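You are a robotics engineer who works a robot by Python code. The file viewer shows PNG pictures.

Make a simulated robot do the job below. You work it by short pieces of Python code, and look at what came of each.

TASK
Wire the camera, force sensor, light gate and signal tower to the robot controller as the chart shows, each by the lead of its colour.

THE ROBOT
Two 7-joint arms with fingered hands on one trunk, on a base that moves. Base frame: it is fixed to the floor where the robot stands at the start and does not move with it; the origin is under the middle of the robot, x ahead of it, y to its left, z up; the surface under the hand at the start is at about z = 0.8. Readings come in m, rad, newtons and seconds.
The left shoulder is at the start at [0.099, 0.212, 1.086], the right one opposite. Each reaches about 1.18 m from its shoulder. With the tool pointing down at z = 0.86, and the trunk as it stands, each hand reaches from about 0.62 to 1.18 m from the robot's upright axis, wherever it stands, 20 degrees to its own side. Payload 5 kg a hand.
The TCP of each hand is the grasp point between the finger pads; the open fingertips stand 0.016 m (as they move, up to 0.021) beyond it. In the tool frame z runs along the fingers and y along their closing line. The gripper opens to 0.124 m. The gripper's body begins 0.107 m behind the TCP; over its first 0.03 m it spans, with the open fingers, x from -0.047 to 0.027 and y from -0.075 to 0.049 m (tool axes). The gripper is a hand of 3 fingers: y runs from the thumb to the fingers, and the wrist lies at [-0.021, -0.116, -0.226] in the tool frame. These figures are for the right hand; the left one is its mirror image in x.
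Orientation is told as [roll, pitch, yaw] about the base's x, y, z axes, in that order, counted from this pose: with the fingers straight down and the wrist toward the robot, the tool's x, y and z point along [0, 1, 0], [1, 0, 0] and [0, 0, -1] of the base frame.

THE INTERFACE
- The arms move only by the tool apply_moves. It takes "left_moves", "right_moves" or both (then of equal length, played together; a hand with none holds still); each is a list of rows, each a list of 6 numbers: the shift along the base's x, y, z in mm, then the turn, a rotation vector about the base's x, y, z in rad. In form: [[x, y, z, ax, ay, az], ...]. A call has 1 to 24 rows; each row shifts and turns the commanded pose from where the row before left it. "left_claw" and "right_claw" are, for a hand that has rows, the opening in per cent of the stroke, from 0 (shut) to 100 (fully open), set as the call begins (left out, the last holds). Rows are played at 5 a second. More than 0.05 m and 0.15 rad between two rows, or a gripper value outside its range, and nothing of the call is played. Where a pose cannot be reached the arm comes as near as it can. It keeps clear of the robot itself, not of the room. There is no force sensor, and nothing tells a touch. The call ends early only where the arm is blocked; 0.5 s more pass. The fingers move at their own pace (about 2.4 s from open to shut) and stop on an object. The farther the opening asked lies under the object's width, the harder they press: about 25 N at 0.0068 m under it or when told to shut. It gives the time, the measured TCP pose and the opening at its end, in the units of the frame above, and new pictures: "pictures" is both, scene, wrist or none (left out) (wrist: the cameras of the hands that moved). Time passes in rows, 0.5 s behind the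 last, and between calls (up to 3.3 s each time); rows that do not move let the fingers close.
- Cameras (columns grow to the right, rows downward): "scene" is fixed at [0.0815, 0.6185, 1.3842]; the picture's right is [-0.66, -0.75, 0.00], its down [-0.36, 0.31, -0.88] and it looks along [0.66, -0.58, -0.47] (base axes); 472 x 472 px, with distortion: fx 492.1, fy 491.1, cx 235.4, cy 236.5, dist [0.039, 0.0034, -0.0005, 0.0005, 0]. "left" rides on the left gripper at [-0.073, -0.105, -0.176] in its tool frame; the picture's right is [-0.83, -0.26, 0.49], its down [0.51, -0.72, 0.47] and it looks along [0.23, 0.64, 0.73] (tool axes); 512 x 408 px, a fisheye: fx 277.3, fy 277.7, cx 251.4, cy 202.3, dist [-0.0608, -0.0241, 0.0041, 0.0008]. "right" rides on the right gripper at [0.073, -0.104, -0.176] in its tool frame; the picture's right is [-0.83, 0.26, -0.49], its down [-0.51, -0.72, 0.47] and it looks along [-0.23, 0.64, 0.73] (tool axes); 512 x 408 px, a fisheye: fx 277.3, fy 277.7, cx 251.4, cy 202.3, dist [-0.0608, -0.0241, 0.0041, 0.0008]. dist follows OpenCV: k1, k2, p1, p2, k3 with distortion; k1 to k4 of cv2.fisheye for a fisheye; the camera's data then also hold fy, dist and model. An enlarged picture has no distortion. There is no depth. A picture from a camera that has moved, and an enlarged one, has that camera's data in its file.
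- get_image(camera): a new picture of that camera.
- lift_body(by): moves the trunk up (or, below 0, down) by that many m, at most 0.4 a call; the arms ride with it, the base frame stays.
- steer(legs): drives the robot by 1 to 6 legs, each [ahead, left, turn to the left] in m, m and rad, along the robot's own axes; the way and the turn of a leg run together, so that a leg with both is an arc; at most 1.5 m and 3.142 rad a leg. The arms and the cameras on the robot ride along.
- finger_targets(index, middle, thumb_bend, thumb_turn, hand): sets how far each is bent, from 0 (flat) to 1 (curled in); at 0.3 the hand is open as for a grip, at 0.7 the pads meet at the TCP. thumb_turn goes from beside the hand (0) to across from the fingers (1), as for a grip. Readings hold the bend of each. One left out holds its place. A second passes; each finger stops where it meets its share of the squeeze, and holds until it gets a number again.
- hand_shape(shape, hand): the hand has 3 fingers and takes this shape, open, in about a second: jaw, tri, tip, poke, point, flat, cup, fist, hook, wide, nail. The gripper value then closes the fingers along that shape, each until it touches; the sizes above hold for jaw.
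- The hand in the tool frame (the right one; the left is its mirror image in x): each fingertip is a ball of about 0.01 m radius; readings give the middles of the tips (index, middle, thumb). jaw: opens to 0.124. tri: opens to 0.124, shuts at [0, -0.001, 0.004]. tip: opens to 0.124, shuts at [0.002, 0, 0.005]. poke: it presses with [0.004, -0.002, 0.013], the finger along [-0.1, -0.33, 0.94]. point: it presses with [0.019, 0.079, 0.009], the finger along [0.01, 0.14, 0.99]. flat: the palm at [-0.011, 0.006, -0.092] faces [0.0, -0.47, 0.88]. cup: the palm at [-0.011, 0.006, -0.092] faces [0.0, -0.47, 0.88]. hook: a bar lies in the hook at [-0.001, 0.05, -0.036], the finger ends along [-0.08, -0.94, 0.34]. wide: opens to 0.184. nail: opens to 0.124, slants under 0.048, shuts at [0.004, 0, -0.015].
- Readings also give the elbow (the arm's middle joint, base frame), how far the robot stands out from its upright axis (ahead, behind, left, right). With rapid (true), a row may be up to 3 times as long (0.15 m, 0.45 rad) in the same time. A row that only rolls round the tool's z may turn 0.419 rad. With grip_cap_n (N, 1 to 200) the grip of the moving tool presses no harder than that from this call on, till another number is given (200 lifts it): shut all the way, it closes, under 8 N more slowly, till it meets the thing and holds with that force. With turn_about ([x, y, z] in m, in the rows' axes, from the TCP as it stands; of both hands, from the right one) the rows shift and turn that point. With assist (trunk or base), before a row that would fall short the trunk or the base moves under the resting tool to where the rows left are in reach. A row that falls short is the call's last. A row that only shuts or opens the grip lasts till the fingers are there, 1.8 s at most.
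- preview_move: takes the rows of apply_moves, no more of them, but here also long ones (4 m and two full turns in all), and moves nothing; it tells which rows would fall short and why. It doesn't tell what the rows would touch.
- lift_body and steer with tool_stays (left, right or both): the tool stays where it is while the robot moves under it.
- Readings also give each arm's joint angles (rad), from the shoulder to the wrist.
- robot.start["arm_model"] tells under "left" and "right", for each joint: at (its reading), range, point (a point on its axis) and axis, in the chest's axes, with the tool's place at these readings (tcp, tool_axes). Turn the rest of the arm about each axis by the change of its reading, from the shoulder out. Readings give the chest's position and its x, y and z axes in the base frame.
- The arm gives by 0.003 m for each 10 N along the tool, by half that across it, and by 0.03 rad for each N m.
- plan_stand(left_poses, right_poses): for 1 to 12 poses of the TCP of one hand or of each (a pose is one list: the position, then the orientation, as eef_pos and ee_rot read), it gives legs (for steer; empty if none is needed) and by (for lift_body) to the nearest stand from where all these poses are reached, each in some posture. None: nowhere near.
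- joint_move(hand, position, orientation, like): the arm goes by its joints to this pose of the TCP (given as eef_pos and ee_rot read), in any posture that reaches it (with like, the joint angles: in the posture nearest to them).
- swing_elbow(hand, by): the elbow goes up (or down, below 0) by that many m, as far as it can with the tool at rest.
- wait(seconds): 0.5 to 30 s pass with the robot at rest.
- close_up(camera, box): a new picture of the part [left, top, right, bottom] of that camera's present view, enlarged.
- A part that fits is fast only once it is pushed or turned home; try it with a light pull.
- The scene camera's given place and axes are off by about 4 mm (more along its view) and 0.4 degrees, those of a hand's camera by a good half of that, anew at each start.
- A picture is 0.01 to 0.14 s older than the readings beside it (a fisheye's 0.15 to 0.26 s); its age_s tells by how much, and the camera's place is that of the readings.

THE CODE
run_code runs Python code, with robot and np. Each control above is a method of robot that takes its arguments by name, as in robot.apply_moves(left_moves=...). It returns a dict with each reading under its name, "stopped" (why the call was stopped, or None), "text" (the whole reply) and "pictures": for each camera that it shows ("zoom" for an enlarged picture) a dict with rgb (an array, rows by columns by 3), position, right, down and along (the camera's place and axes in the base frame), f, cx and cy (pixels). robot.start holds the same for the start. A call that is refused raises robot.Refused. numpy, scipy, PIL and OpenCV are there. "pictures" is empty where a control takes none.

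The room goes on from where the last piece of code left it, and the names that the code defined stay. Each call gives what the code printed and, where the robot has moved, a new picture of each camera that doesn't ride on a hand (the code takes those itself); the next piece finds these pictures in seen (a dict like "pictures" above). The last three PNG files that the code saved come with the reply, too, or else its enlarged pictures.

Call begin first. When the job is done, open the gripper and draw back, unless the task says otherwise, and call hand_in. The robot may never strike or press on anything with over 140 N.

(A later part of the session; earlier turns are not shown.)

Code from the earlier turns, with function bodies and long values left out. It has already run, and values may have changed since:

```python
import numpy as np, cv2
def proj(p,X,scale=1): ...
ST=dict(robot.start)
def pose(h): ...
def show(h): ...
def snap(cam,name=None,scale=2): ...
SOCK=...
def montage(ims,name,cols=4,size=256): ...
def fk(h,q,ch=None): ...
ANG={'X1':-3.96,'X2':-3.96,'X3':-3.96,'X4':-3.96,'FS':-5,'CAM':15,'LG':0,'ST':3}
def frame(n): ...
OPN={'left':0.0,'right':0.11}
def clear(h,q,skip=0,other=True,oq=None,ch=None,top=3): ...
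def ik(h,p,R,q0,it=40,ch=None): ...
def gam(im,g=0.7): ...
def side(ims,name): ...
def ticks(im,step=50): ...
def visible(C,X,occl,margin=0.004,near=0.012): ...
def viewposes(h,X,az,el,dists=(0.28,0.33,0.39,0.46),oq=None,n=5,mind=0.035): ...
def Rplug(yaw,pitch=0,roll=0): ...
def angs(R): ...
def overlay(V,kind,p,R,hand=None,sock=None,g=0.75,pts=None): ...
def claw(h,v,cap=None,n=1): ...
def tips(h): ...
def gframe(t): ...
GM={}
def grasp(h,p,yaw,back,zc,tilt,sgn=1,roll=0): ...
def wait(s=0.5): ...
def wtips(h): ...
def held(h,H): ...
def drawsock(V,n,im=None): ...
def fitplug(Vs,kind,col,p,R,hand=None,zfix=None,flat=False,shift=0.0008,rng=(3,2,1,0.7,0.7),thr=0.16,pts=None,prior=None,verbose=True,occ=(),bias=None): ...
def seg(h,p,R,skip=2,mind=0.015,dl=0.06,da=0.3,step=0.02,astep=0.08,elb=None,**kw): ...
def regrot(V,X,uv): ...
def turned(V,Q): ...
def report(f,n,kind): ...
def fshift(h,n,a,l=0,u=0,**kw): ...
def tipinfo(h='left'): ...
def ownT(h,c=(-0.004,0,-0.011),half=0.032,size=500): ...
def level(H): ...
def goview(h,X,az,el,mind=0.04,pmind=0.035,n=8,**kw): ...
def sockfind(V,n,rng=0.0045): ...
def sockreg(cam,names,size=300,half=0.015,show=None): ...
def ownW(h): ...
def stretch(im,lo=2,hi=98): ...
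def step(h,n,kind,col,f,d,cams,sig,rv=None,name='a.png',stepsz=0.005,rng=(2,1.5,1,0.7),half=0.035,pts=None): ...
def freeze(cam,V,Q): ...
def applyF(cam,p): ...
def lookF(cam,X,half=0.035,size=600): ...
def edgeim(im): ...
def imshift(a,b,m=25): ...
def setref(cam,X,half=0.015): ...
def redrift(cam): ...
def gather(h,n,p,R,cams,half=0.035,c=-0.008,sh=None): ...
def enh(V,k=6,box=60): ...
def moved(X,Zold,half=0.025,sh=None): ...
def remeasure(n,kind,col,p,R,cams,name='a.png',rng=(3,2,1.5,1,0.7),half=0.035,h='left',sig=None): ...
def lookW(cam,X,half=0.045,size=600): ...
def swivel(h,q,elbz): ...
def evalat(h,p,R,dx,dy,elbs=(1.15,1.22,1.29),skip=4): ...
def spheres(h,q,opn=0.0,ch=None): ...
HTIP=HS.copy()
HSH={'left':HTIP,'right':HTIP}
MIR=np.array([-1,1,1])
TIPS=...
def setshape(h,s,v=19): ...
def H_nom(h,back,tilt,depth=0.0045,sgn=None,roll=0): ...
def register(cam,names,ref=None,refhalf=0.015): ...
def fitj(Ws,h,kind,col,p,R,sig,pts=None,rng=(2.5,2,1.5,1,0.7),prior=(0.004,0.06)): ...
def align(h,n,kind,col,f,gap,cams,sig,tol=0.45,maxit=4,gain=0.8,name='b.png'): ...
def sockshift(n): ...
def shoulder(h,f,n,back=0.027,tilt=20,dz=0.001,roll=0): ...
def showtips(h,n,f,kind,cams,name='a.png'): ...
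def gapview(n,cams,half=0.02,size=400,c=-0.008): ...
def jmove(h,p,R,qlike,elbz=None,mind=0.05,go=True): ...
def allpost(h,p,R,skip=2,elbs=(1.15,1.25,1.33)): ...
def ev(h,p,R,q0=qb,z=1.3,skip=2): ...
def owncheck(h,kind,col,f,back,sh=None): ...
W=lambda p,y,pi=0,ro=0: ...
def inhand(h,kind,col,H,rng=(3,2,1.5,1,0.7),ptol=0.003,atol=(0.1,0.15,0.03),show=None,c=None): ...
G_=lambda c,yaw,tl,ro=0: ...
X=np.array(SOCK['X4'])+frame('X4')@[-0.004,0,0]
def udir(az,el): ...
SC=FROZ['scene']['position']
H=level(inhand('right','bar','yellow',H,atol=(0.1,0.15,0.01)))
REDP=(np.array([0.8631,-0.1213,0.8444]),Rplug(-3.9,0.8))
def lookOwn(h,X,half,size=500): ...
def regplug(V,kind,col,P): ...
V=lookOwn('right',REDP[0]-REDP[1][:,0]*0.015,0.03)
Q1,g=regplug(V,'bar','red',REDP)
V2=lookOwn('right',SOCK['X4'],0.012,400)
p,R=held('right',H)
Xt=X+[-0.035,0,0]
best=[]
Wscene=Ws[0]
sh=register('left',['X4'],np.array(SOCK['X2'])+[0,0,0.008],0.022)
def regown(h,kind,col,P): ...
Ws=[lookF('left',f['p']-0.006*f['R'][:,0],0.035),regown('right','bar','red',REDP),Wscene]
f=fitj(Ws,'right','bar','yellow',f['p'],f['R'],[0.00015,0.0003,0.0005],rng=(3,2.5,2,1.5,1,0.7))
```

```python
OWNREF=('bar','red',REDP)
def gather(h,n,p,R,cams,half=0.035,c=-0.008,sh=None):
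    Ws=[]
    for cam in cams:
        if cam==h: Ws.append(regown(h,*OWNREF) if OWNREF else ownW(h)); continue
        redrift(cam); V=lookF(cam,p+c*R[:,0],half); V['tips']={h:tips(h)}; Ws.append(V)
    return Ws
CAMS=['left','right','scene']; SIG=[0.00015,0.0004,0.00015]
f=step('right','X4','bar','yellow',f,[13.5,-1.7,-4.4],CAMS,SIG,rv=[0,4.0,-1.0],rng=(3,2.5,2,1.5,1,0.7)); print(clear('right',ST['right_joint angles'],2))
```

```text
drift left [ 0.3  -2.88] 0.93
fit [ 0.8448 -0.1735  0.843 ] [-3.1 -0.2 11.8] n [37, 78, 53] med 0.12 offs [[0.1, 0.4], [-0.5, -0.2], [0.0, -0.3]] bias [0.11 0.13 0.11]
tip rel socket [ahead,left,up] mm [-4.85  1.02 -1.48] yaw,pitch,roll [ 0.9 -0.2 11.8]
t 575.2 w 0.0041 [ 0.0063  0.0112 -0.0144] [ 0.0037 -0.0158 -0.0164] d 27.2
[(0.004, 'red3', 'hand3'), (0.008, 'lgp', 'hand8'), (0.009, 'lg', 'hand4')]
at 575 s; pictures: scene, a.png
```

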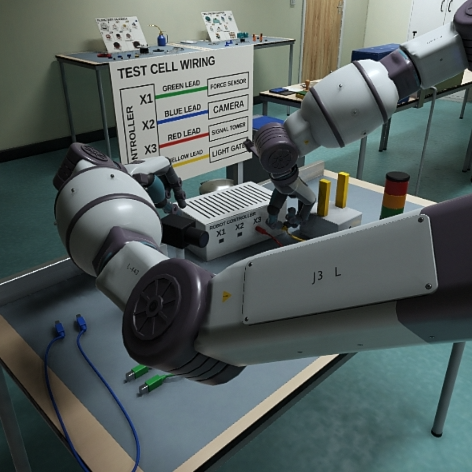

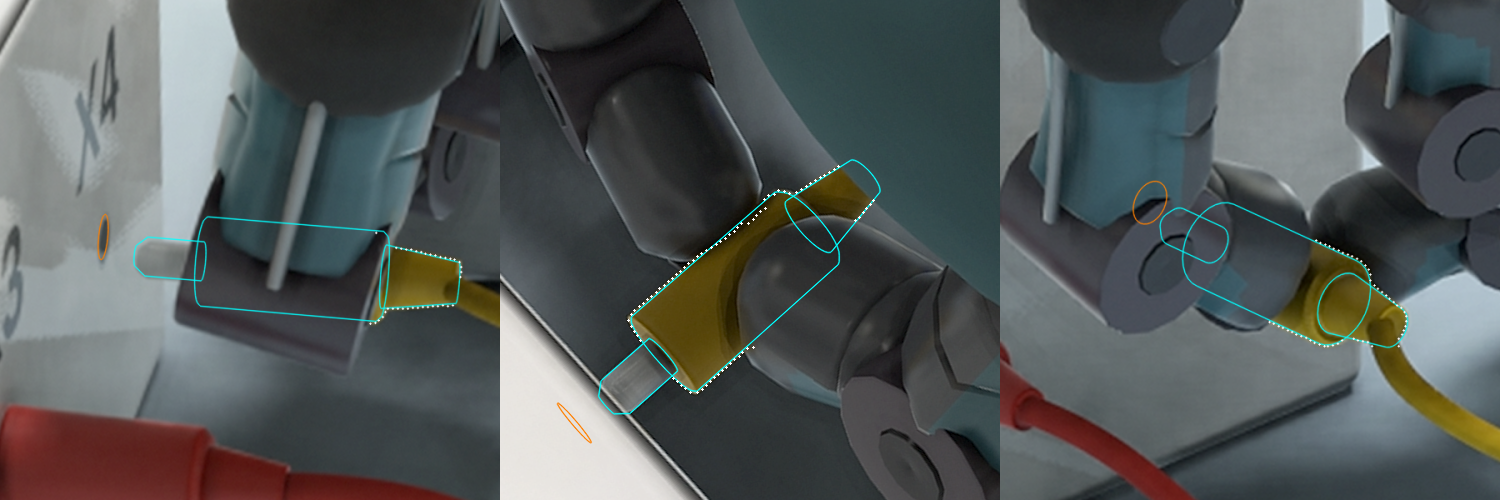

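```python
sh=register('left',['X4'],np.array(SOCK['X2'])+[0,0,0.008],0.022)
f,ok=align('right','X4','bar','yellow',f,1.3,CAMS,SIG,name='a.png',maxit=3); print(ok)
V=lookF('left',np.array(SOCK['X4'])+[-0.003,0,0],0.012,500); side([ticks(gam(V['rgb'])),drawsock(V,'X4',overlay(V,'bar',f['p'],f['R']))],'b.png')
```

```text
reg left X4 [-0.93  1.09] score 0.68
shift [ 3.5 -1.1  1.2] got [ 2.3 -0.5 -0.2] at [ 0.8305 -0.1724  0.8341] w 0.0041
 drift left [-0.01  0.02] 1.00
fit [ 0.8478 -0.1741  0.8438] [-3.4 -1.7 11.8] n [38, 79, 50] med 0.10 offs [[0.0, 0.1], [-0.2, -0.0], [-0.0, -0.0]] bias [0.1  0.09 0.12]
tip rel socket [ahead,left,up] mm [-1.81  0.54 -0.97] yaw,pitch,roll [ 0.6 -1.7 11.8]
t 576.7 w 0.0041 [ 0.0063  0.0112 -0.0144] [ 0.0037 -0.0158 -0.0164] d 27.2
shift [ 0.5 -0.5  0.8] got [ 0.  -1.6  2.8] at [ 0.8305 -0.174   0.8369] w 0.0041
 drift left [-0.02 -0.01] 0.99
fit [ 0.8486 -0.1751  0.8446] [-3.5 -1.8 11.8] n [38, 79, 51] med 0.10 offs [[0.1, 0.1], [-0.4, -0.1], [-0.0, -0.1]] bias [0.12 0.14 0.12]
tip rel socket [ahead,left,up] mm [-0.95 -0.38 -0.18] yaw,pitch,roll [ 0.4 -1.8 11.8]
t 577.8 w 0.0041 [ 0.0063  0.0112 -0.0144] [ 0.0037 -0.0158 -0.0164] d 27.2
True
at 578 s; pictures: scene, a.png, b.png
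```

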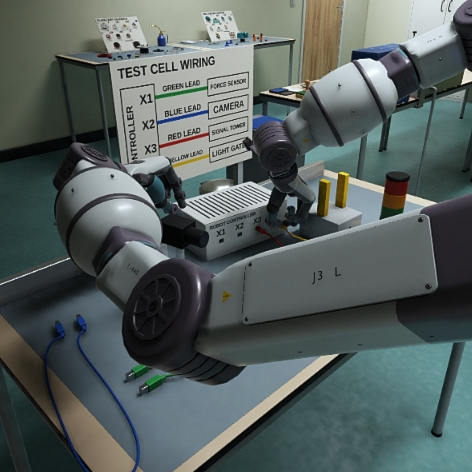

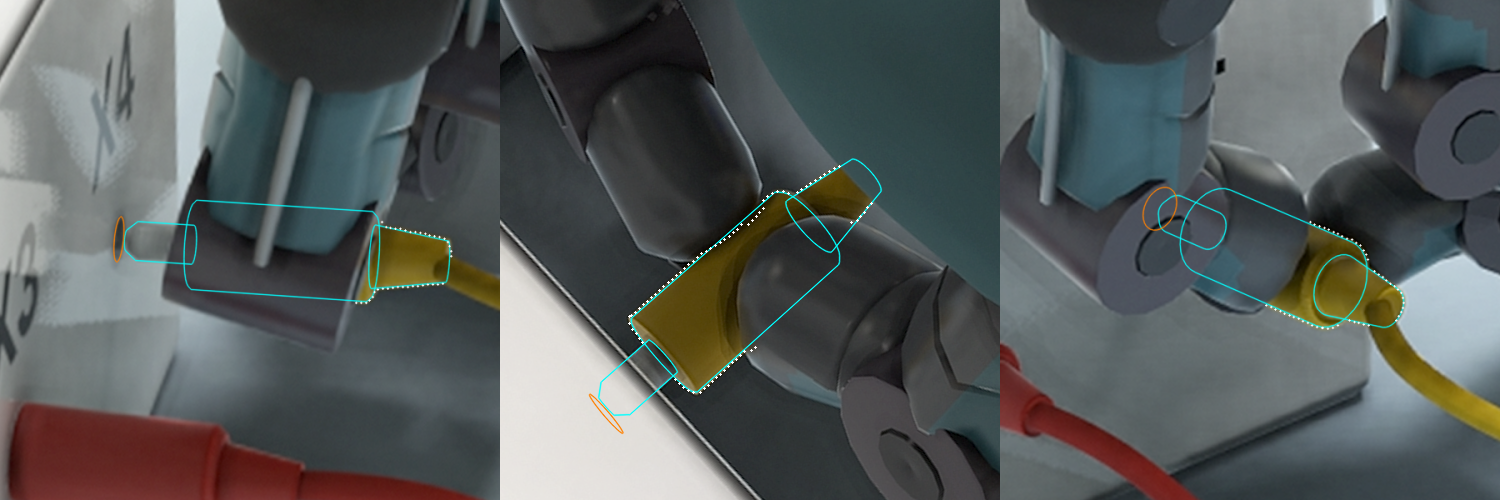

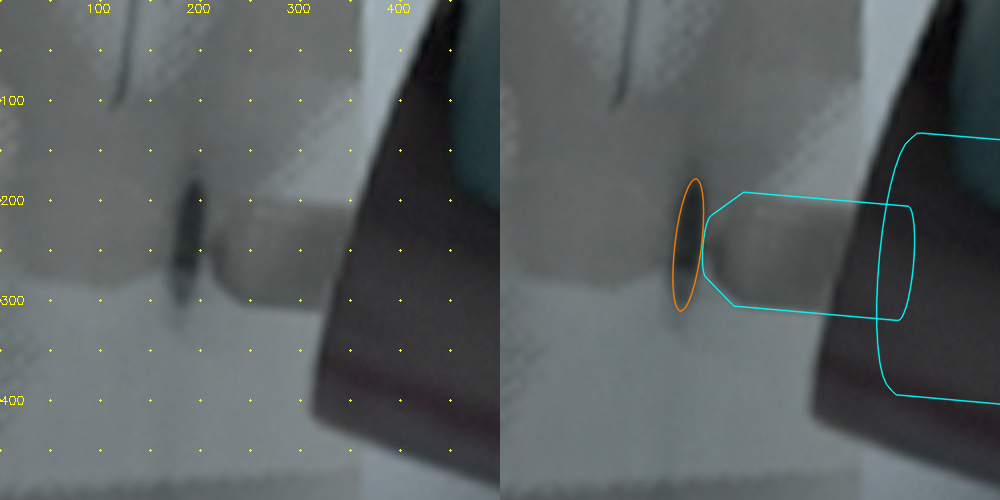

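```python
claw('right',0,cap=12)
f=step('right','X4','bar','yellow',f,[5,0.2,0.1],CAMS,SIG,stepsz=0.0015,rng=(3,2.5,2,1.5,1,0.7))
```

```text
shift [ 5.  -0.1  0.1] got [ 5.3  0.3 -0.6] at [ 0.8358 -0.1737  0.8362] w 0.0034
 drift left [-0.28  0.26] 0.99
fit [ 0.8519 -0.1742  0.8455] [-4.2 -1.1 11.8] n [42, 61, 53] med 0.12 offs [[-0.1, -0.0], [0.3, -1.0], [-0.0, 0.1]] bias [0.06 0.01 0.12]
tip rel socket [ahead,left,up] mm [2.3  0.64 0.83] yaw,pitch,roll [-0.2 -1.1 11.8]
t 580.4 w 0.0034 [ 0.0064  0.0087 -0.0141] [ 0.0021 -0.0165 -0.0162] d 25.7
at 580 s; pictures: scene, a.png
```

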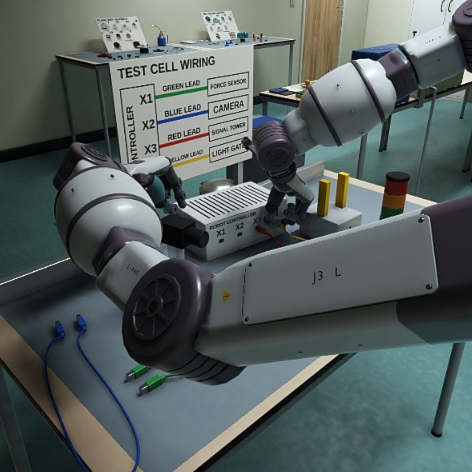

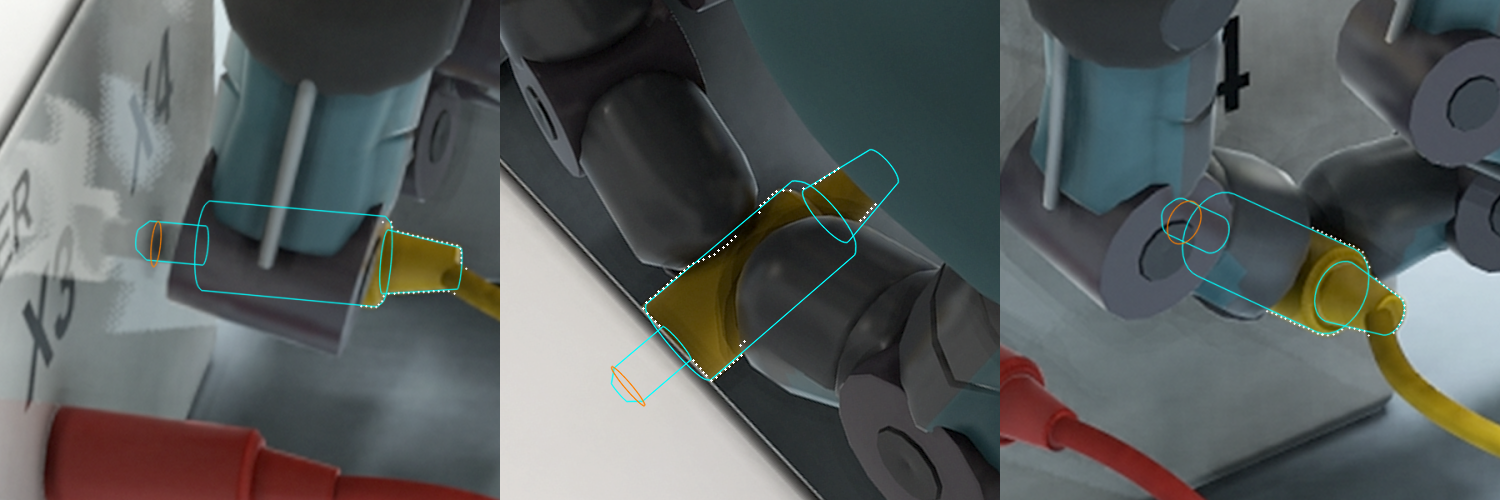

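```python
import inspect
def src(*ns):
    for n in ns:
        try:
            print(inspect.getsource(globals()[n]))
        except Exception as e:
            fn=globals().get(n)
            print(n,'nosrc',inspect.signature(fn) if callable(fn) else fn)
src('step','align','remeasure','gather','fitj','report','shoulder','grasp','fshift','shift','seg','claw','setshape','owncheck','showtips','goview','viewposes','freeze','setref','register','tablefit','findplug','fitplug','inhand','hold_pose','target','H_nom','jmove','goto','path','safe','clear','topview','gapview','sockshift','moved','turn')
print(f)
```

```text
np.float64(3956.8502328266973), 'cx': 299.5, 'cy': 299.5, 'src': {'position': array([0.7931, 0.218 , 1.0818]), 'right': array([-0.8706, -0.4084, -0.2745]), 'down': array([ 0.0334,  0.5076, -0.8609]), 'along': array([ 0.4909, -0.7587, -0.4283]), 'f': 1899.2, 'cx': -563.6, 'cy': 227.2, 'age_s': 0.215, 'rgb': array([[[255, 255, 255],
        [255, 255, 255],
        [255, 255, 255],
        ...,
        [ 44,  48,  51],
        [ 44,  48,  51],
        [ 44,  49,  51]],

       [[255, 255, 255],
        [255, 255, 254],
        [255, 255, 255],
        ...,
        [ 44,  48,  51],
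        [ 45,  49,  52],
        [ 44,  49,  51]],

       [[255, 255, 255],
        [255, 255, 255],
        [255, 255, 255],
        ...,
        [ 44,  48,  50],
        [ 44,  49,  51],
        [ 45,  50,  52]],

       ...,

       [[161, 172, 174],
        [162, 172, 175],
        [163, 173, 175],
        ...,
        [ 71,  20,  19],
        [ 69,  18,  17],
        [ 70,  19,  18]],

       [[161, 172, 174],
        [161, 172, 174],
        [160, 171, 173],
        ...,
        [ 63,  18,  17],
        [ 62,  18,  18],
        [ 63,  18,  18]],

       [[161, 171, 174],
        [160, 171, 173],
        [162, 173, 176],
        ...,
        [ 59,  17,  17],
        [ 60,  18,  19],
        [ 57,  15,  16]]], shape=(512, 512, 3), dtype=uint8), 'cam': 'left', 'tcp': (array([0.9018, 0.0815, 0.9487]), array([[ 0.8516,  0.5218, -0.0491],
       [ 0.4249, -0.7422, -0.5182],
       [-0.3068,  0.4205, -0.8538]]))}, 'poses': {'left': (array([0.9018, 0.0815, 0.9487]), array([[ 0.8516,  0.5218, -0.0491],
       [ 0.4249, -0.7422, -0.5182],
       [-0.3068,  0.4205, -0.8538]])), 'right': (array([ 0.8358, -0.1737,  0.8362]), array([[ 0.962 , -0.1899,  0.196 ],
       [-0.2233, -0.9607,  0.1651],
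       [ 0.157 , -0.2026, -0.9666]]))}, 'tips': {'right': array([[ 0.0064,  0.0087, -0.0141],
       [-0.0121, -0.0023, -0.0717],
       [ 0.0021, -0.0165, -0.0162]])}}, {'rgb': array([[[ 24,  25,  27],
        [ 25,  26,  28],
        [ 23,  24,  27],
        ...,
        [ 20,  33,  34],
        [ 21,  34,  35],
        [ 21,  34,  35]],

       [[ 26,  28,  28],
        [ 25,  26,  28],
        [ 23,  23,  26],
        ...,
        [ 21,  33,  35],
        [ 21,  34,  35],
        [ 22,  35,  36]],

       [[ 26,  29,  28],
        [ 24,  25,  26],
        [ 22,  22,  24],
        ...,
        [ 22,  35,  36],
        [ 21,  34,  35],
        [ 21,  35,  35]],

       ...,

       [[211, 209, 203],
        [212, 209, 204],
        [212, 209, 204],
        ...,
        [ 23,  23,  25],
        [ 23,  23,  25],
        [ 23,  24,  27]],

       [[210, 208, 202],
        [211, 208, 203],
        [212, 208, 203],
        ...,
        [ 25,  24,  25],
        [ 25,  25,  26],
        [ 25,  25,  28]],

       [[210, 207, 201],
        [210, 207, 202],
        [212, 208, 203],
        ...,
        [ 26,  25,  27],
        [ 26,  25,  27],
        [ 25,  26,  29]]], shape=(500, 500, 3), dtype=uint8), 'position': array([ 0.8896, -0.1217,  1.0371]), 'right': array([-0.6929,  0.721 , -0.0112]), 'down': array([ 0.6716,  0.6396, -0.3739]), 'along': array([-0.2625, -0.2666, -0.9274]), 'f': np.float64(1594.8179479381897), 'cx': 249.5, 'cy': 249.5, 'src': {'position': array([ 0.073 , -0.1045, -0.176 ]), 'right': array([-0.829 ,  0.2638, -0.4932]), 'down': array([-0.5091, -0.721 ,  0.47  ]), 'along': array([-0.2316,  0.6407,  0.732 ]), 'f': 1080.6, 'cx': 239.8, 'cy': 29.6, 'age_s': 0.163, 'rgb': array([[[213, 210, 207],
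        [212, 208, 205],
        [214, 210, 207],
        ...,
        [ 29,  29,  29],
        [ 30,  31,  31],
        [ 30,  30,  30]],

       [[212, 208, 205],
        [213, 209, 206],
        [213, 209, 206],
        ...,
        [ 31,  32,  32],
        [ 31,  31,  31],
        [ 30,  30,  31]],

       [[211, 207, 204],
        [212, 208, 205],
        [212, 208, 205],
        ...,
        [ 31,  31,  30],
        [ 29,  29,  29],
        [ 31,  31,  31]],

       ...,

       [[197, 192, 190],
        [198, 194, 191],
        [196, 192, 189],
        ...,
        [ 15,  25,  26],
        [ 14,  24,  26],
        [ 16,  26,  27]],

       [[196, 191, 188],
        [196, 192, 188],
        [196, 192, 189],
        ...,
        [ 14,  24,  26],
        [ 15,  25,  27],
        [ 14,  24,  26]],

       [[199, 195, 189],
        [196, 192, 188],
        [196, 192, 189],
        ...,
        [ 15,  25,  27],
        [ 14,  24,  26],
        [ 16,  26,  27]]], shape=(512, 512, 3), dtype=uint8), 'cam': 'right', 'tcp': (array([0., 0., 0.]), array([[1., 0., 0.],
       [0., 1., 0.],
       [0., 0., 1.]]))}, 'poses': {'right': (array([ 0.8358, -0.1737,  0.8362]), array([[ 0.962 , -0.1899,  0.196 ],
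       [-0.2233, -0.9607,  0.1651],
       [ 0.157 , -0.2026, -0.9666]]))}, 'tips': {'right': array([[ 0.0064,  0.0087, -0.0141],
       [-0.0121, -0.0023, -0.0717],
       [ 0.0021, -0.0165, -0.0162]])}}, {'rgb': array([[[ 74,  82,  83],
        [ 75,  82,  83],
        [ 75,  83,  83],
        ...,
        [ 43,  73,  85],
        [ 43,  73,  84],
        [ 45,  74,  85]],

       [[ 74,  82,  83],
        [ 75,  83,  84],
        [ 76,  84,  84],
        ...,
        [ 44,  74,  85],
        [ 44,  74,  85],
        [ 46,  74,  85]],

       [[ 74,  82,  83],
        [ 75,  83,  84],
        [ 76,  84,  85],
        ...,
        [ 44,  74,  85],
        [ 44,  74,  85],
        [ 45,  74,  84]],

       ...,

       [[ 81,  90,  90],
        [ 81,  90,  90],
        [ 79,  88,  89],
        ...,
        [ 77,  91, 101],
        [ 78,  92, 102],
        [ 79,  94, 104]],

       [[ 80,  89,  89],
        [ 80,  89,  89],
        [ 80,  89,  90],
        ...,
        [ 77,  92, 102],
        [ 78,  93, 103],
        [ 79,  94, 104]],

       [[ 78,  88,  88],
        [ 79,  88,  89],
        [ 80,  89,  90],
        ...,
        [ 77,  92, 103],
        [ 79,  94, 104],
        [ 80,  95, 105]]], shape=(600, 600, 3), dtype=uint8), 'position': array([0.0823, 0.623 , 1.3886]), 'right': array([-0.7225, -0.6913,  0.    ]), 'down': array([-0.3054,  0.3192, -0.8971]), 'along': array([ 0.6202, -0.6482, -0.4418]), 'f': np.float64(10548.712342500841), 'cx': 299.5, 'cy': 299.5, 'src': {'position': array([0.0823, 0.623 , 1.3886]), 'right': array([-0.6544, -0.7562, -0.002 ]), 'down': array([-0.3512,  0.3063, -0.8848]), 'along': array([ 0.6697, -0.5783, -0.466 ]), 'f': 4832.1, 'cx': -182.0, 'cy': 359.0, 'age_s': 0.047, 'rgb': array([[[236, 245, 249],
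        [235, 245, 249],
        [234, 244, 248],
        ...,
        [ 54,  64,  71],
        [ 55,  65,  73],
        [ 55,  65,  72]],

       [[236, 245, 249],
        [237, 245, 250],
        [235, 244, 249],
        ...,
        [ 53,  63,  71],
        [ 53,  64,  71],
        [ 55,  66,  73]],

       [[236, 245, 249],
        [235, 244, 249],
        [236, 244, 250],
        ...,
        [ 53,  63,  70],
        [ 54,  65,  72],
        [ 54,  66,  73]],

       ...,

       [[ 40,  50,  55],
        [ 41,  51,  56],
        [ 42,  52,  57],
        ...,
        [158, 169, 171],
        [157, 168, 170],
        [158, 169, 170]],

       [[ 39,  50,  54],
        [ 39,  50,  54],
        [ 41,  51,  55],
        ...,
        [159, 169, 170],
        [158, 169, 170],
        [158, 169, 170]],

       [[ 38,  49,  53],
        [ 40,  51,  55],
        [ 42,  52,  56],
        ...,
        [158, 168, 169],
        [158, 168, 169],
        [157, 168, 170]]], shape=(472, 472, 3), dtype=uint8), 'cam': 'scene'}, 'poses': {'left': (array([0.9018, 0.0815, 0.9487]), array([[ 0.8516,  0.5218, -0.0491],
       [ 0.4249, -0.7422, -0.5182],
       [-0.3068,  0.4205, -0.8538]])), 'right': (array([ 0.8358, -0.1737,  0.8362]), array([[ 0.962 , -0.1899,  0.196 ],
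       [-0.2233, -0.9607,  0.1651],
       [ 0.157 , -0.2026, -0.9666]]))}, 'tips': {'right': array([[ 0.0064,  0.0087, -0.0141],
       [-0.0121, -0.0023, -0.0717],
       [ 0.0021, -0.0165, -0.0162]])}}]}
at 580 s; pictures: none, as the robot has not moved
```

```python
CAMS=['left','scene']; SIG=[0.00015,0.00015]
show('right'); show('left'); tipinfo('right')
g=remeasure('X4','bar','yellow',f['p'],f['R'],CAMS,h='right',sig=SIG)
snap('right','b.png',2); snap('scene','c.png',2)
```

```text
right [ 0.8358 -0.1737  0.8362] [   9.2   11.7 -101.2] w 0.0034 q [1.99, 0.372, -2.168, 1.292, -1.689, 1.37, -0.335] elb [0.5134, -0.3556, 1.2963] t 580.4
left [0.9018 0.0815 0.9487] [-19.8 -24.9 -54.9] w 0.0045 q [1.325, 0.401, -0.653, 0.983, 1.751, -1.133, -0.841] elb [0.437, 0.3796, 1.0602] t 580.4
t 580.4 w 0.0034 [ 0.0064  0.0087 -0.0141] [ 0.0021 -0.0165 -0.0162] d 25.7
 drift left [ 0.01 -0.02] 0.99
fit [ 0.8521 -0.1749  0.845 ] [-5.4 -1.9 11.7] n [40, 50] med 0.06 offs [[-0.0, -0.0], [0.0, 0.0]] bias [0.09 0.13]
tip rel socket [ahead,left,up] mm [ 2.53 -0.27  0.17] yaw,pitch,roll [-1.4 -1.9 11.7]
at 580 s; pictures: a.png, b.png, c.png
```

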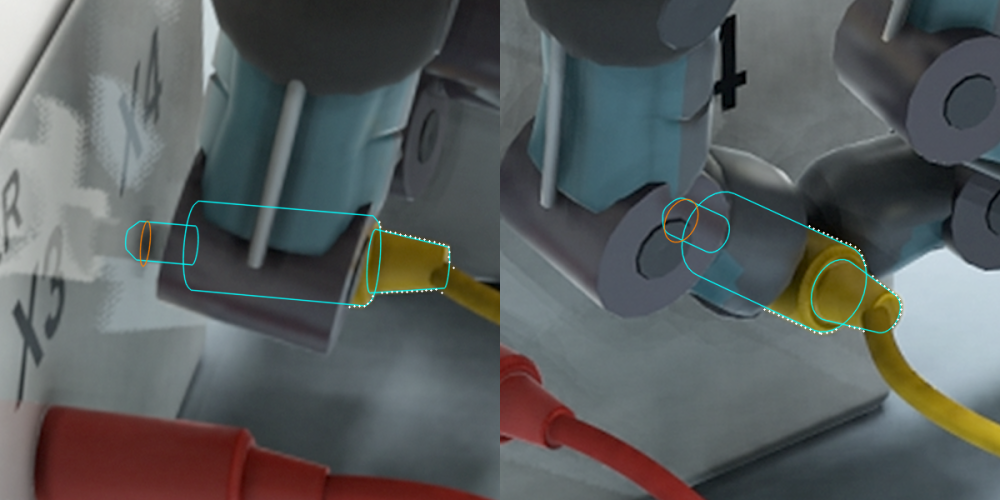

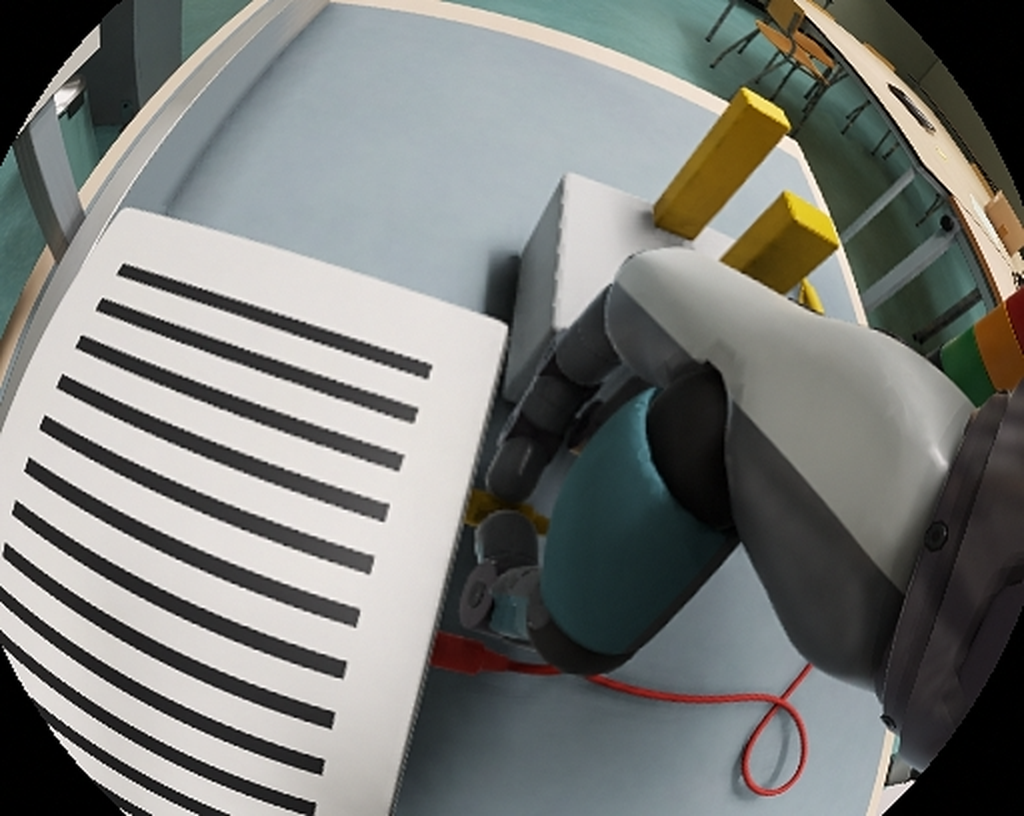

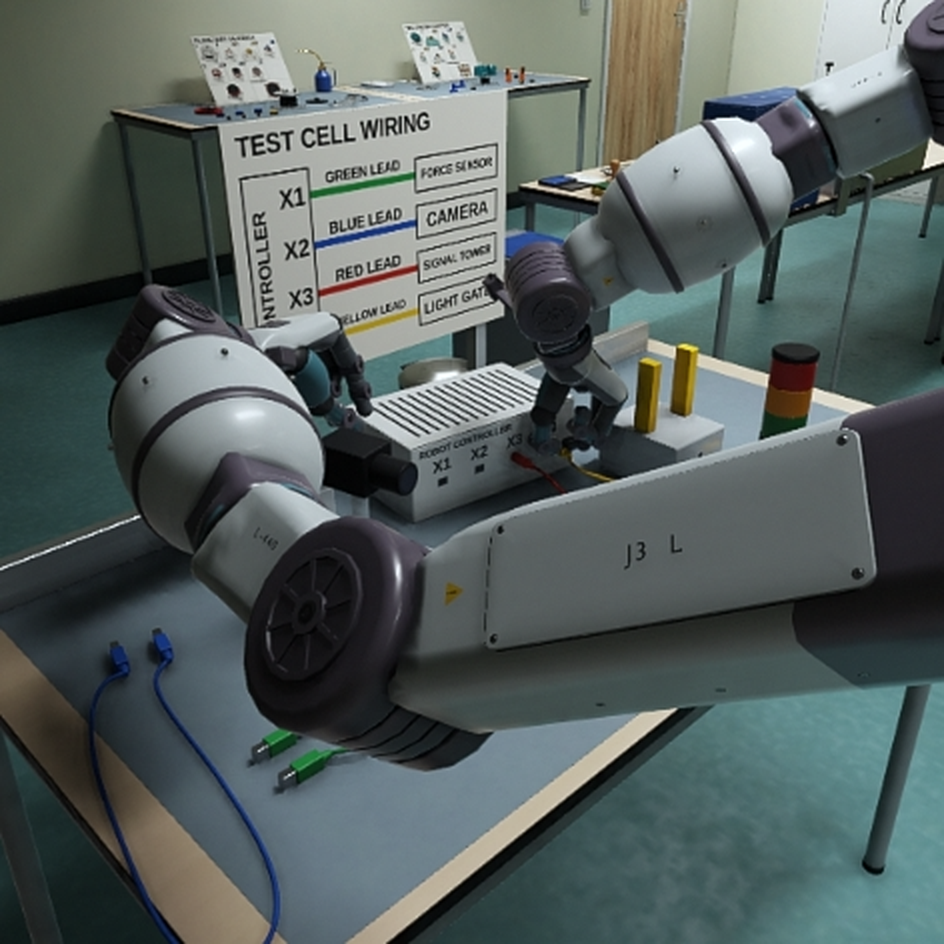

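```python
f=step('right','X4','bar','yellow',g,[3,0,0],CAMS,SIG,stepsz=0.0015,rng=(3,2,1.5,1,0.7))
```

```text
shift [ 3.  -0.2  0. ] got [2.  0.1 0.4] at [ 0.8378 -0.1736  0.8366] w 0.0034
 drift left [-0.31  0.24] 0.98
fit [ 0.8533 -0.1747  0.8451] [-5.3 -2.  11.7] n [42, 50] med 0.06 offs [[-0.0, -0.0], [0.0, 0.0]] bias [0.09 0.12]
tip rel socket [ahead,left,up] mm [3.7  0.05 0.28] yaw,pitch,roll [-1.4 -2.  11.7]
t 581.6 w 0.0034 [ 0.0064  0.0087 -0.0141] [ 0.002  -0.0157 -0.0164] d 24.9
at 582 s; pictures: scene, a.png
```

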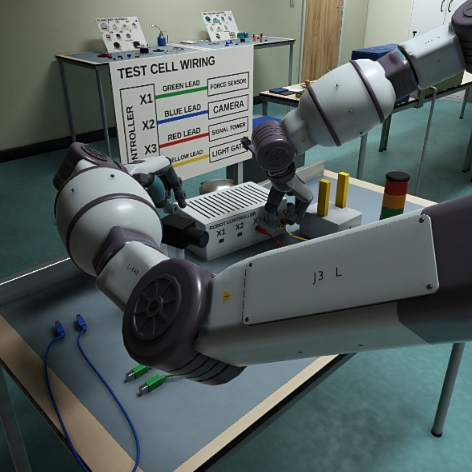

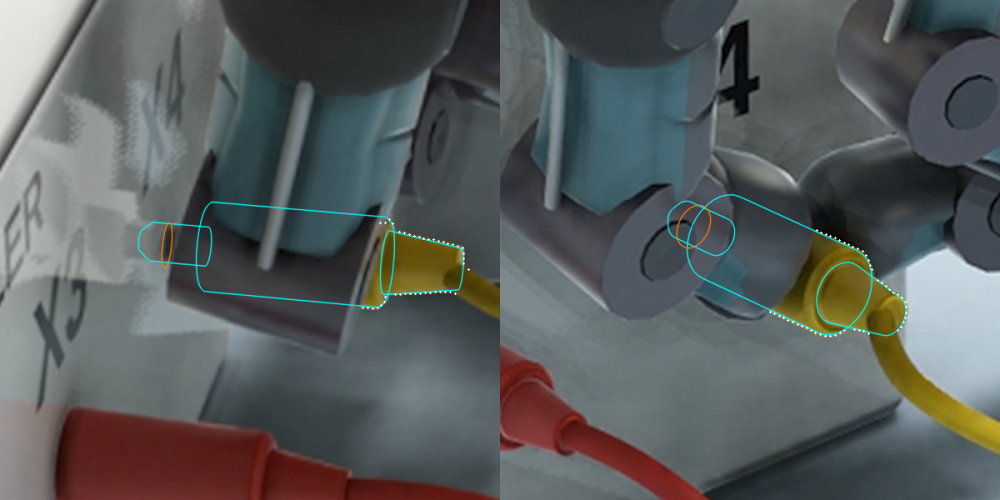

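```python
f=step('right','X4','bar','yellow',f,[2.5,0,0],CAMS,SIG,stepsz=0.0015,rng=(3,2,1.5,1,0.7))
print(clear('right',ST['right_joint angles'],0,top=4))
```

```text
shift [ 2.5 -0.2  0. ] got [ 1.7  1.8 -1.3] at [ 0.8395 -0.1718  0.8353] w 0.0025
 drift left [ 0.11 -0.14] 0.97
fit [ 0.8539 -0.1745  0.8446] [-6.3  0.6 11.6] n [48, 58] med 0.07 offs [[-0.0, 0.0], [0.0, -0.0]] bias [0.09 0.13]
tip rel socket [ahead,left,up] mm [4.28 0.15 0.18] yaw,pitch,roll [-2.4  0.6 11.6]
t 582.9 w 0.0025 [ 0.0061  0.0101 -0.0142] [ 0.003  -0.0156 -0.016 ] d 25.9
[(-0.002, 'ctrl', 'hand3'), (0.006, 'red3', 'hand3'), (0.009, 'lg', 'hand4'), (0.011, 'lgp', 'hand9')]
at 583 s; pictures: scene, a.png
```

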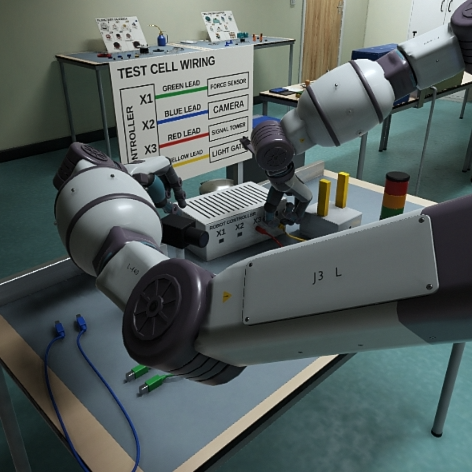

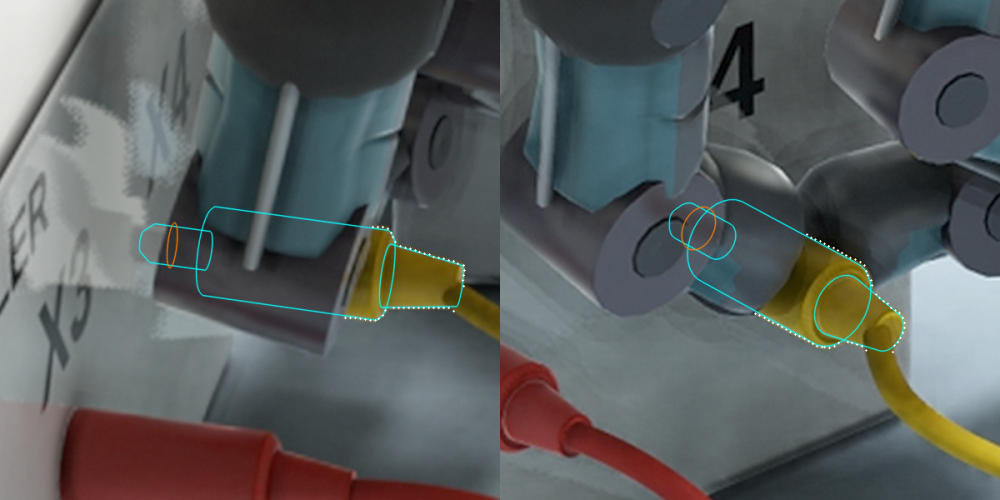

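```python
print(wtips('right'))
fshift('right','X4',-1.5)
claw('right',20,cap=200); wait(0.5); tipinfo('right'); print(wtips('right'))
f=remeasure('X4','bar','yellow',f['p'],f['R'],CAMS,h='right',sig=SIG)
```

```text
[[ 0.8407 -0.1852  0.8479]
 [ 0.8143 -0.1787  0.9032]
 [ 0.8422 -0.1601  0.8544]]
shift [-1.5  0.1  0. ] got [-0.1  0.   0.1] at [ 0.8394 -0.1718  0.8354] w 0.0025
t 586.2 w 0.0272 [ 0.0038  0.0235 -0.0145] [ 0.0017 -0.0232 -0.0165] d 46.8
[[ 0.8372 -0.1988  0.8462]
 [ 0.8189 -0.1758  0.8908]
 [ 0.8435 -0.1538  0.8572]]
 drift left [ 0.68 -0.49] 0.98
fit [ 0.8541 -0.1747  0.8438] [-5.2  3.6 11.6] n [59, 79] med 0.06 offs [[-0.0, 0.0], [0.0, -0.0]] bias [0.13 0.13]
tip rel socket [ahead,left,up] mm [ 4.52  0.14 -0.06] yaw,pitch,roll [-1.3  3.6 11.6]
at 586 s; pictures: scene, a.png
```

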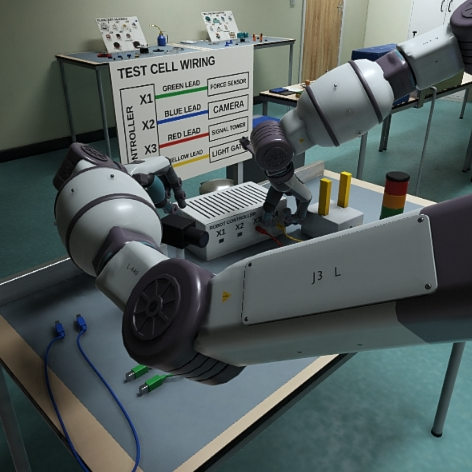

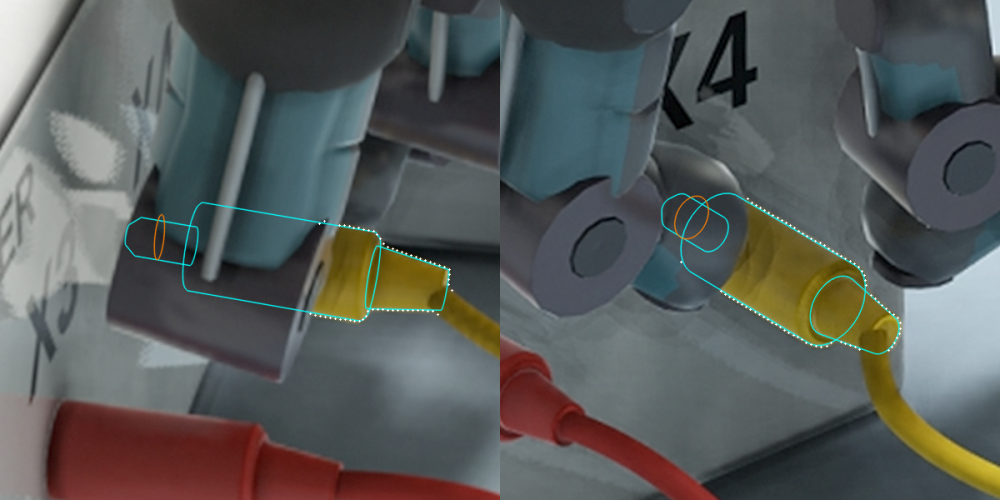

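```python
h='right'; OPN[h]=0.014
fshift(h,'X4',-5,0,6)
p,R=pose(h)
seg(h,p+[-0.004,0.004,0.04],R,skip=2,mind=0.004,step=0.012)
seg(h,p+[-0.01,0.02,0.13],R,skip=0,mind=0.004,step=0.02)
f=remeasure('X4','bar','yellow',f['p'],f['R'],CAMS,h='right',sig=SIG)
```

```text
shift [-5.   0.3  6. ] got [-5.4 -1.4  6. ] at [ 0.8353 -0.1744  0.8423] w 0.025
right [ 0.8317 -0.171   0.8823] [   9.2   11.7 -101.2] w 0.0248 q [2.049, 0.396, -2.145, 1.347, -1.669, 1.422, -0.333] elb [0.5087, -0.3703, 1.3237] t 588.7
  clear [(0.011, 'ctrl', 'hand3'), (0.012, 'lgp', 'hand8')]
right [ 0.825  -0.1529  0.9715] [   9.2   11.7 -101.2] w 0.0248 q [2.154, 0.415, -2.093, 1.422, -1.614, 1.527, -0.333] elb [0.5, -0.3785, 1.3693] t 590.8
  clear [(0.052, 'lgp', 'hand2'), (0.079, 'ctrl', 'hand2')]
 drift left [-0.17  0.16] 0.96
fit [ 0.854  -0.1746  0.844 ] [-5.3  3.6 11.6] n [128, 108] med 0.05 offs [[-0.0, 0.0], [0.0, -0.0]] bias [0.16 0.13]
tip rel socket [ahead,left,up] mm [4.35 0.18 0.13] yaw,pitch,roll [-1.3  3.6 11.6]
at 591 s; pictures: scene, a.png
```

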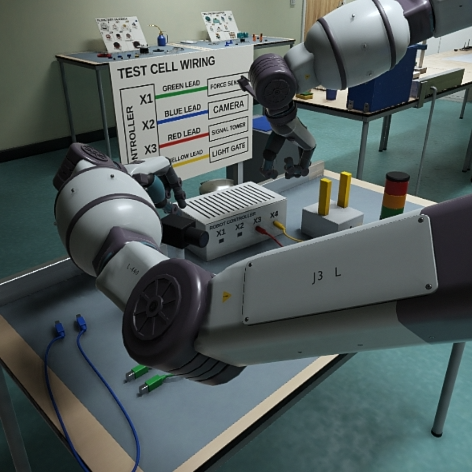

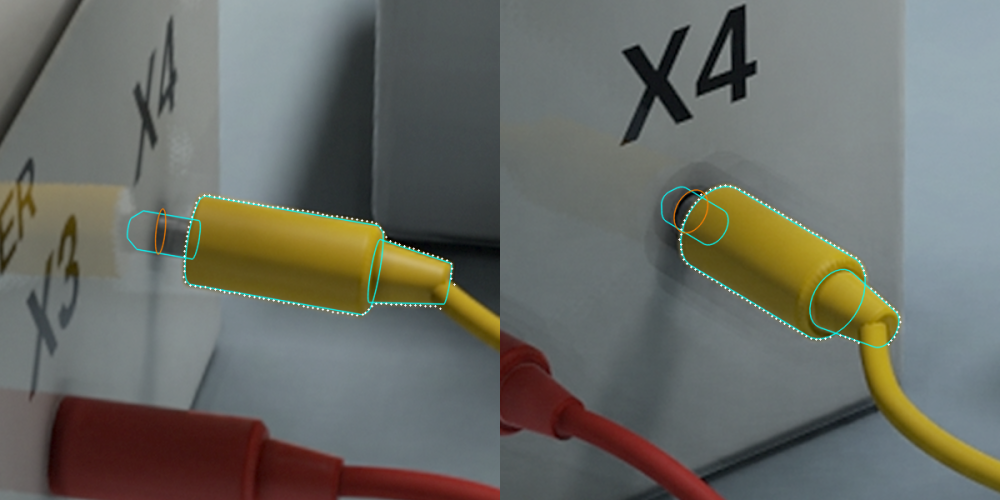

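```python
OPN[h]=0.124; print(clear(h,ST['right_joint angles'])); OPN[h]=0.014
oldGM,oldH=GM[h],HSH[h]
HSH[h]=HTIP; GM[h]=gframe(TIPS['tip']*MIR); OPN[h]=0.013
q0=np.array(ST['right_joint angles']); out=[]
c=f['p']-f['R'][:,0]*0.027
for dy in (-10,-5,0,5):
  for tilt in (0,5,10,15,20):
    for roll in (-5,0,5,10,15):
        p,R=grasp(h,c,ANG['X4']+dy,0,c[2]+0.001,tilt,1,roll); q,e=ik(h,p,R,q0); q=swivel(h,q,1.3)
        c1=clear(h,q,2,top=2); q2,e2=ik(h,p+frame('X4')@[0.006,0,0],R,q); OPN[h]=0.003; c2=clear(h,q2,2,top=1); OPN[h]=0.013
        out.append((min(c1[0][0],c2[0][0]),dy,tilt,roll,c1,c2,q.round(2)))
out.sort(key=lambda t:-t[0])
for o in out[:8]: print(o)
print([o for o in out if o[1:4]==(0,10,0)],[o for o in out if o[1:4]==(0,10,10)])
GM[h],HSH[h]=oldGM,oldH
```

```text
[(0.012, 'lgp', 'hand2'), (0.075, 'ctrl', 'hand0'), (0.091, 'lg', 'hand2')]
(0.011, 0, 10, -5, [(0.011, 'red3', 'hand3'), (0.017, 'ctrl', 'hand3')], [(0.011, 'ctrl', 'hand3')], array([ 2.  ,  0.33, -2.19,  1.32, -1.77,  1.49, -0.34]))
(0.011, 5, 10, -5, [(0.011, 'red3', 'hand3'), (0.017, 'ctrl', 'hand2')], [(0.011, 'ctrl', 'hand2')], array([ 2.  ,  0.35, -2.18,  1.35, -1.82,  1.47, -0.39]))
(0.011, 5, 15, -5, [(0.011, 'red3', 'hand3'), (0.016, 'lgp', 'hand8')], [(0.013, 'ctrl', 'hand2')], array([ 2.  ,  0.37, -2.18,  1.42, -1.91,  1.45, -0.29]))
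(0.01, -5, 15, -5, [(0.01, 'red3', 'hand3'), (0.017, 'ctrl', 'hand3')], [(0.012, 'ctrl', 'hand3')], array([ 2.  ,  0.32, -2.2 ,  1.34, -1.79,  1.49, -0.19]))
(0.01, 0, 15, -5, [(0.01, 'red3', 'hand3'), (0.018, 'lgp', 'hand8')], [(0.013, 'red3', 'hand3')], array([ 2.  ,  0.35, -2.19,  1.38, -1.85,  1.47, -0.24]))
(0.01, 0, 20, -5, [(0.01, 'red3', 'hand3'), (0.018, 'lgp', 'hand8')], [(0.012, 'red3', 'hand3')], array([ 2.  ,  0.36, -2.2 ,  1.43, -1.93,  1.46, -0.13]))
(0.01, 5, 20, -5, [(0.01, 'red3', 'hand3'), (0.014, 'lgp', 'hand8')], [(0.013, 'red3', 'hand3')], array([ 2.  ,  0.39, -2.19,  1.47, -1.99,  1.43, -0.18]))
(0.009, -10, 15, -5, [(0.01, 'red3', 'hand3'), (0.014, 'ctrl', 'hand3')], [(0.009, 'ctrl', 'hand3')], array([ 2.  ,  0.3 , -2.21,  1.3 , -1.73,  1.51, -0.14]))
[(0.007, 0, 10, 0, [(0.007, 'red3', 'hand3'), (0.017, 'ctrl', 'hand3')], [(0.01, 'red3', 'hand3')], array([ 2.  ,  0.27, -2.23,  1.28, -1.75,  1.54, -0.32]))] [(-0.001, 0, 10, 10, [(-0.001, 'red3', 'hand3'), (0.015, 'ctrl', 'hand3')], [(0.003, 'red3', 'hand3')], array([ 2.01,  0.14, -2.36,  1.18, -1.69,  1.62, -0.31]))]
at 591 s; pictures: none, as the robot has not moved
```

```python
p,R=pose(h); seg(h,p+[0,0.025,0],R,skip=0)
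setshape(h,'tip',20)
c=f['p']-f['R'][:,0]*0.027
pS,RS=grasp(h,c,ANG['X4'],0,c[2]+0.001,12,1,-4)
seg(h,pS+[-0.005,0.015,0.12],RS,skip=0,elb=1.32)
seg(h,pS+[-0.002,0.002,0.04],RS,skip=0,mind=0.008,step=0.015)
seg(h,pS+[0,0,0.012],RS,skip=2,mind=0.006,step=0.008); wait(0.5)
showtips(h,'X4',f,'bar',CAMS)
```

```text
right [ 0.8247 -0.1287  0.9713] [   9.2   11.7 -101.2] w 0.0248 q [2.154, 0.374, -2.094, 1.405, -1.595, 1.531, -0.314] elb [0.5079, -0.3579, 1.3714] t 591.7
  clear [(0.071, 'lgp', 'hand4'), (0.08, 'ctrl', 'hand2')]
right [ 0.8207 -0.1571  0.9688] [ 11.9   1.5 -97.3] w 0.0228 q [2.053, 0.408, -1.962, 1.442, -1.845, 1.735, -0.346] elb [0.5062, -0.3722, 1.3261] t 597.6
  clear [(0.051, 'lgp', 'hand2'), (0.064, 'ctrl', 'hand0')]
right [ 0.822  -0.1712  0.8865] [ 11.9   1.5 -97.3] w 0.0228 q [1.957, 0.4, -1.997, 1.389, -1.911, 1.651, -0.328] elb [0.5089, -0.3678, 1.2813] t 599.6
  clear [(0.022, 'ctrl', 'hand1'), (0.023, 'lgp', 'hand8')]
right [ 0.8248 -0.1729  0.8582] [ 12.    1.9 -96.7] w 0.0228 q [1.922, 0.391, -2.005, 1.358, -1.932, 1.613, -0.333] elb [0.5116, -0.3654, 1.2683] t 600.8
  clear [(0.019, 'ctrl', 'hand3'), (0.02, 'lgp', 'hand8')]
 drift left [-0.11  0.2 ] 0.99
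[[ 0.8251 -0.1952  0.8531]
 [ 0.8285 -0.1494  0.8556]] plug [ 0.8271 -0.1721  0.8423]
own: plug minus reading (world mm) [ 1.1 -0.7 -1. ] pinch in plug [-27.7   3.2  12.7]
at 601 s; pictures: scene, a.png
```

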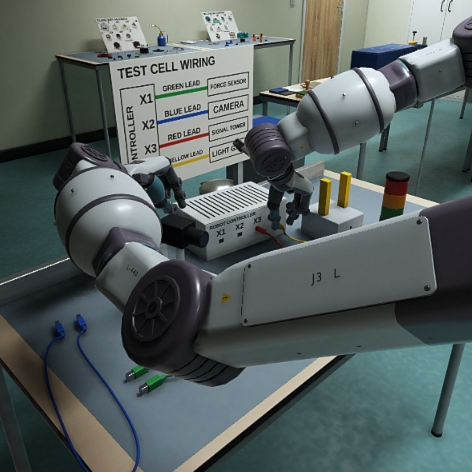

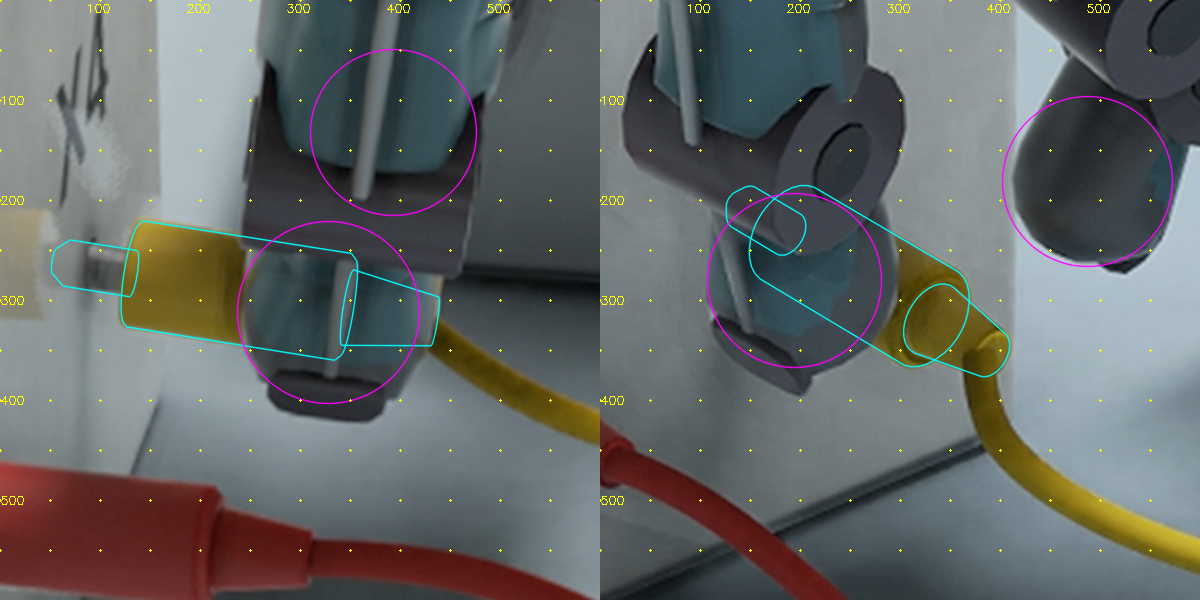

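```python
f['R']=Rplug(angs(f['R'])[0],angs(f['R'])[1],0)
fshift(h,'X4',0,0,-10.5,step=0.004)
showtips(h,'X4',f,'bar',CAMS,'b.png')
claw(h,0,cap=25); wait(0.5); tipinfo(h)
f=remeasure('X4','bar','yellow',f['p'],f['R'],CAMS,h='right',sig=SIG)
```

```text
shift [  0.    0.  -10.5] got [ 2.   1.4 -9.4] at [ 0.8266 -0.1715  0.8491] w 0.0228
 drift left [ 0.01 -0.03] 0.99
[[ 0.8271 -0.1938  0.8437]
 [ 0.8305 -0.148   0.8462]] plug [ 0.8271 -0.1721  0.8423]
own: plug minus reading (world mm) [ 2.9  0.2 -0.9] pinch in plug [-28.1   1.1   3.5]
t 604.6 w 0.0054 [0.0045 0.0112 0.0051] [-0.0012 -0.0123  0.0025] d 24.3
 drift left [-0.4   0.47] 0.98
fit [ 0.8539 -0.1745  0.8444] [-3.2  3.2 -0.1] n [70, 36] med 0.07 offs [[-0.0, -0.2], [-0.1, 0.2]] bias [ 0.09 -0.03]
tip rel socket [ahead,left,up] mm [4.3  0.68 0.44] yaw,pitch,roll [ 0.8  3.2 -0.1]
at 605 s; pictures: scene, b.png, a.png
```

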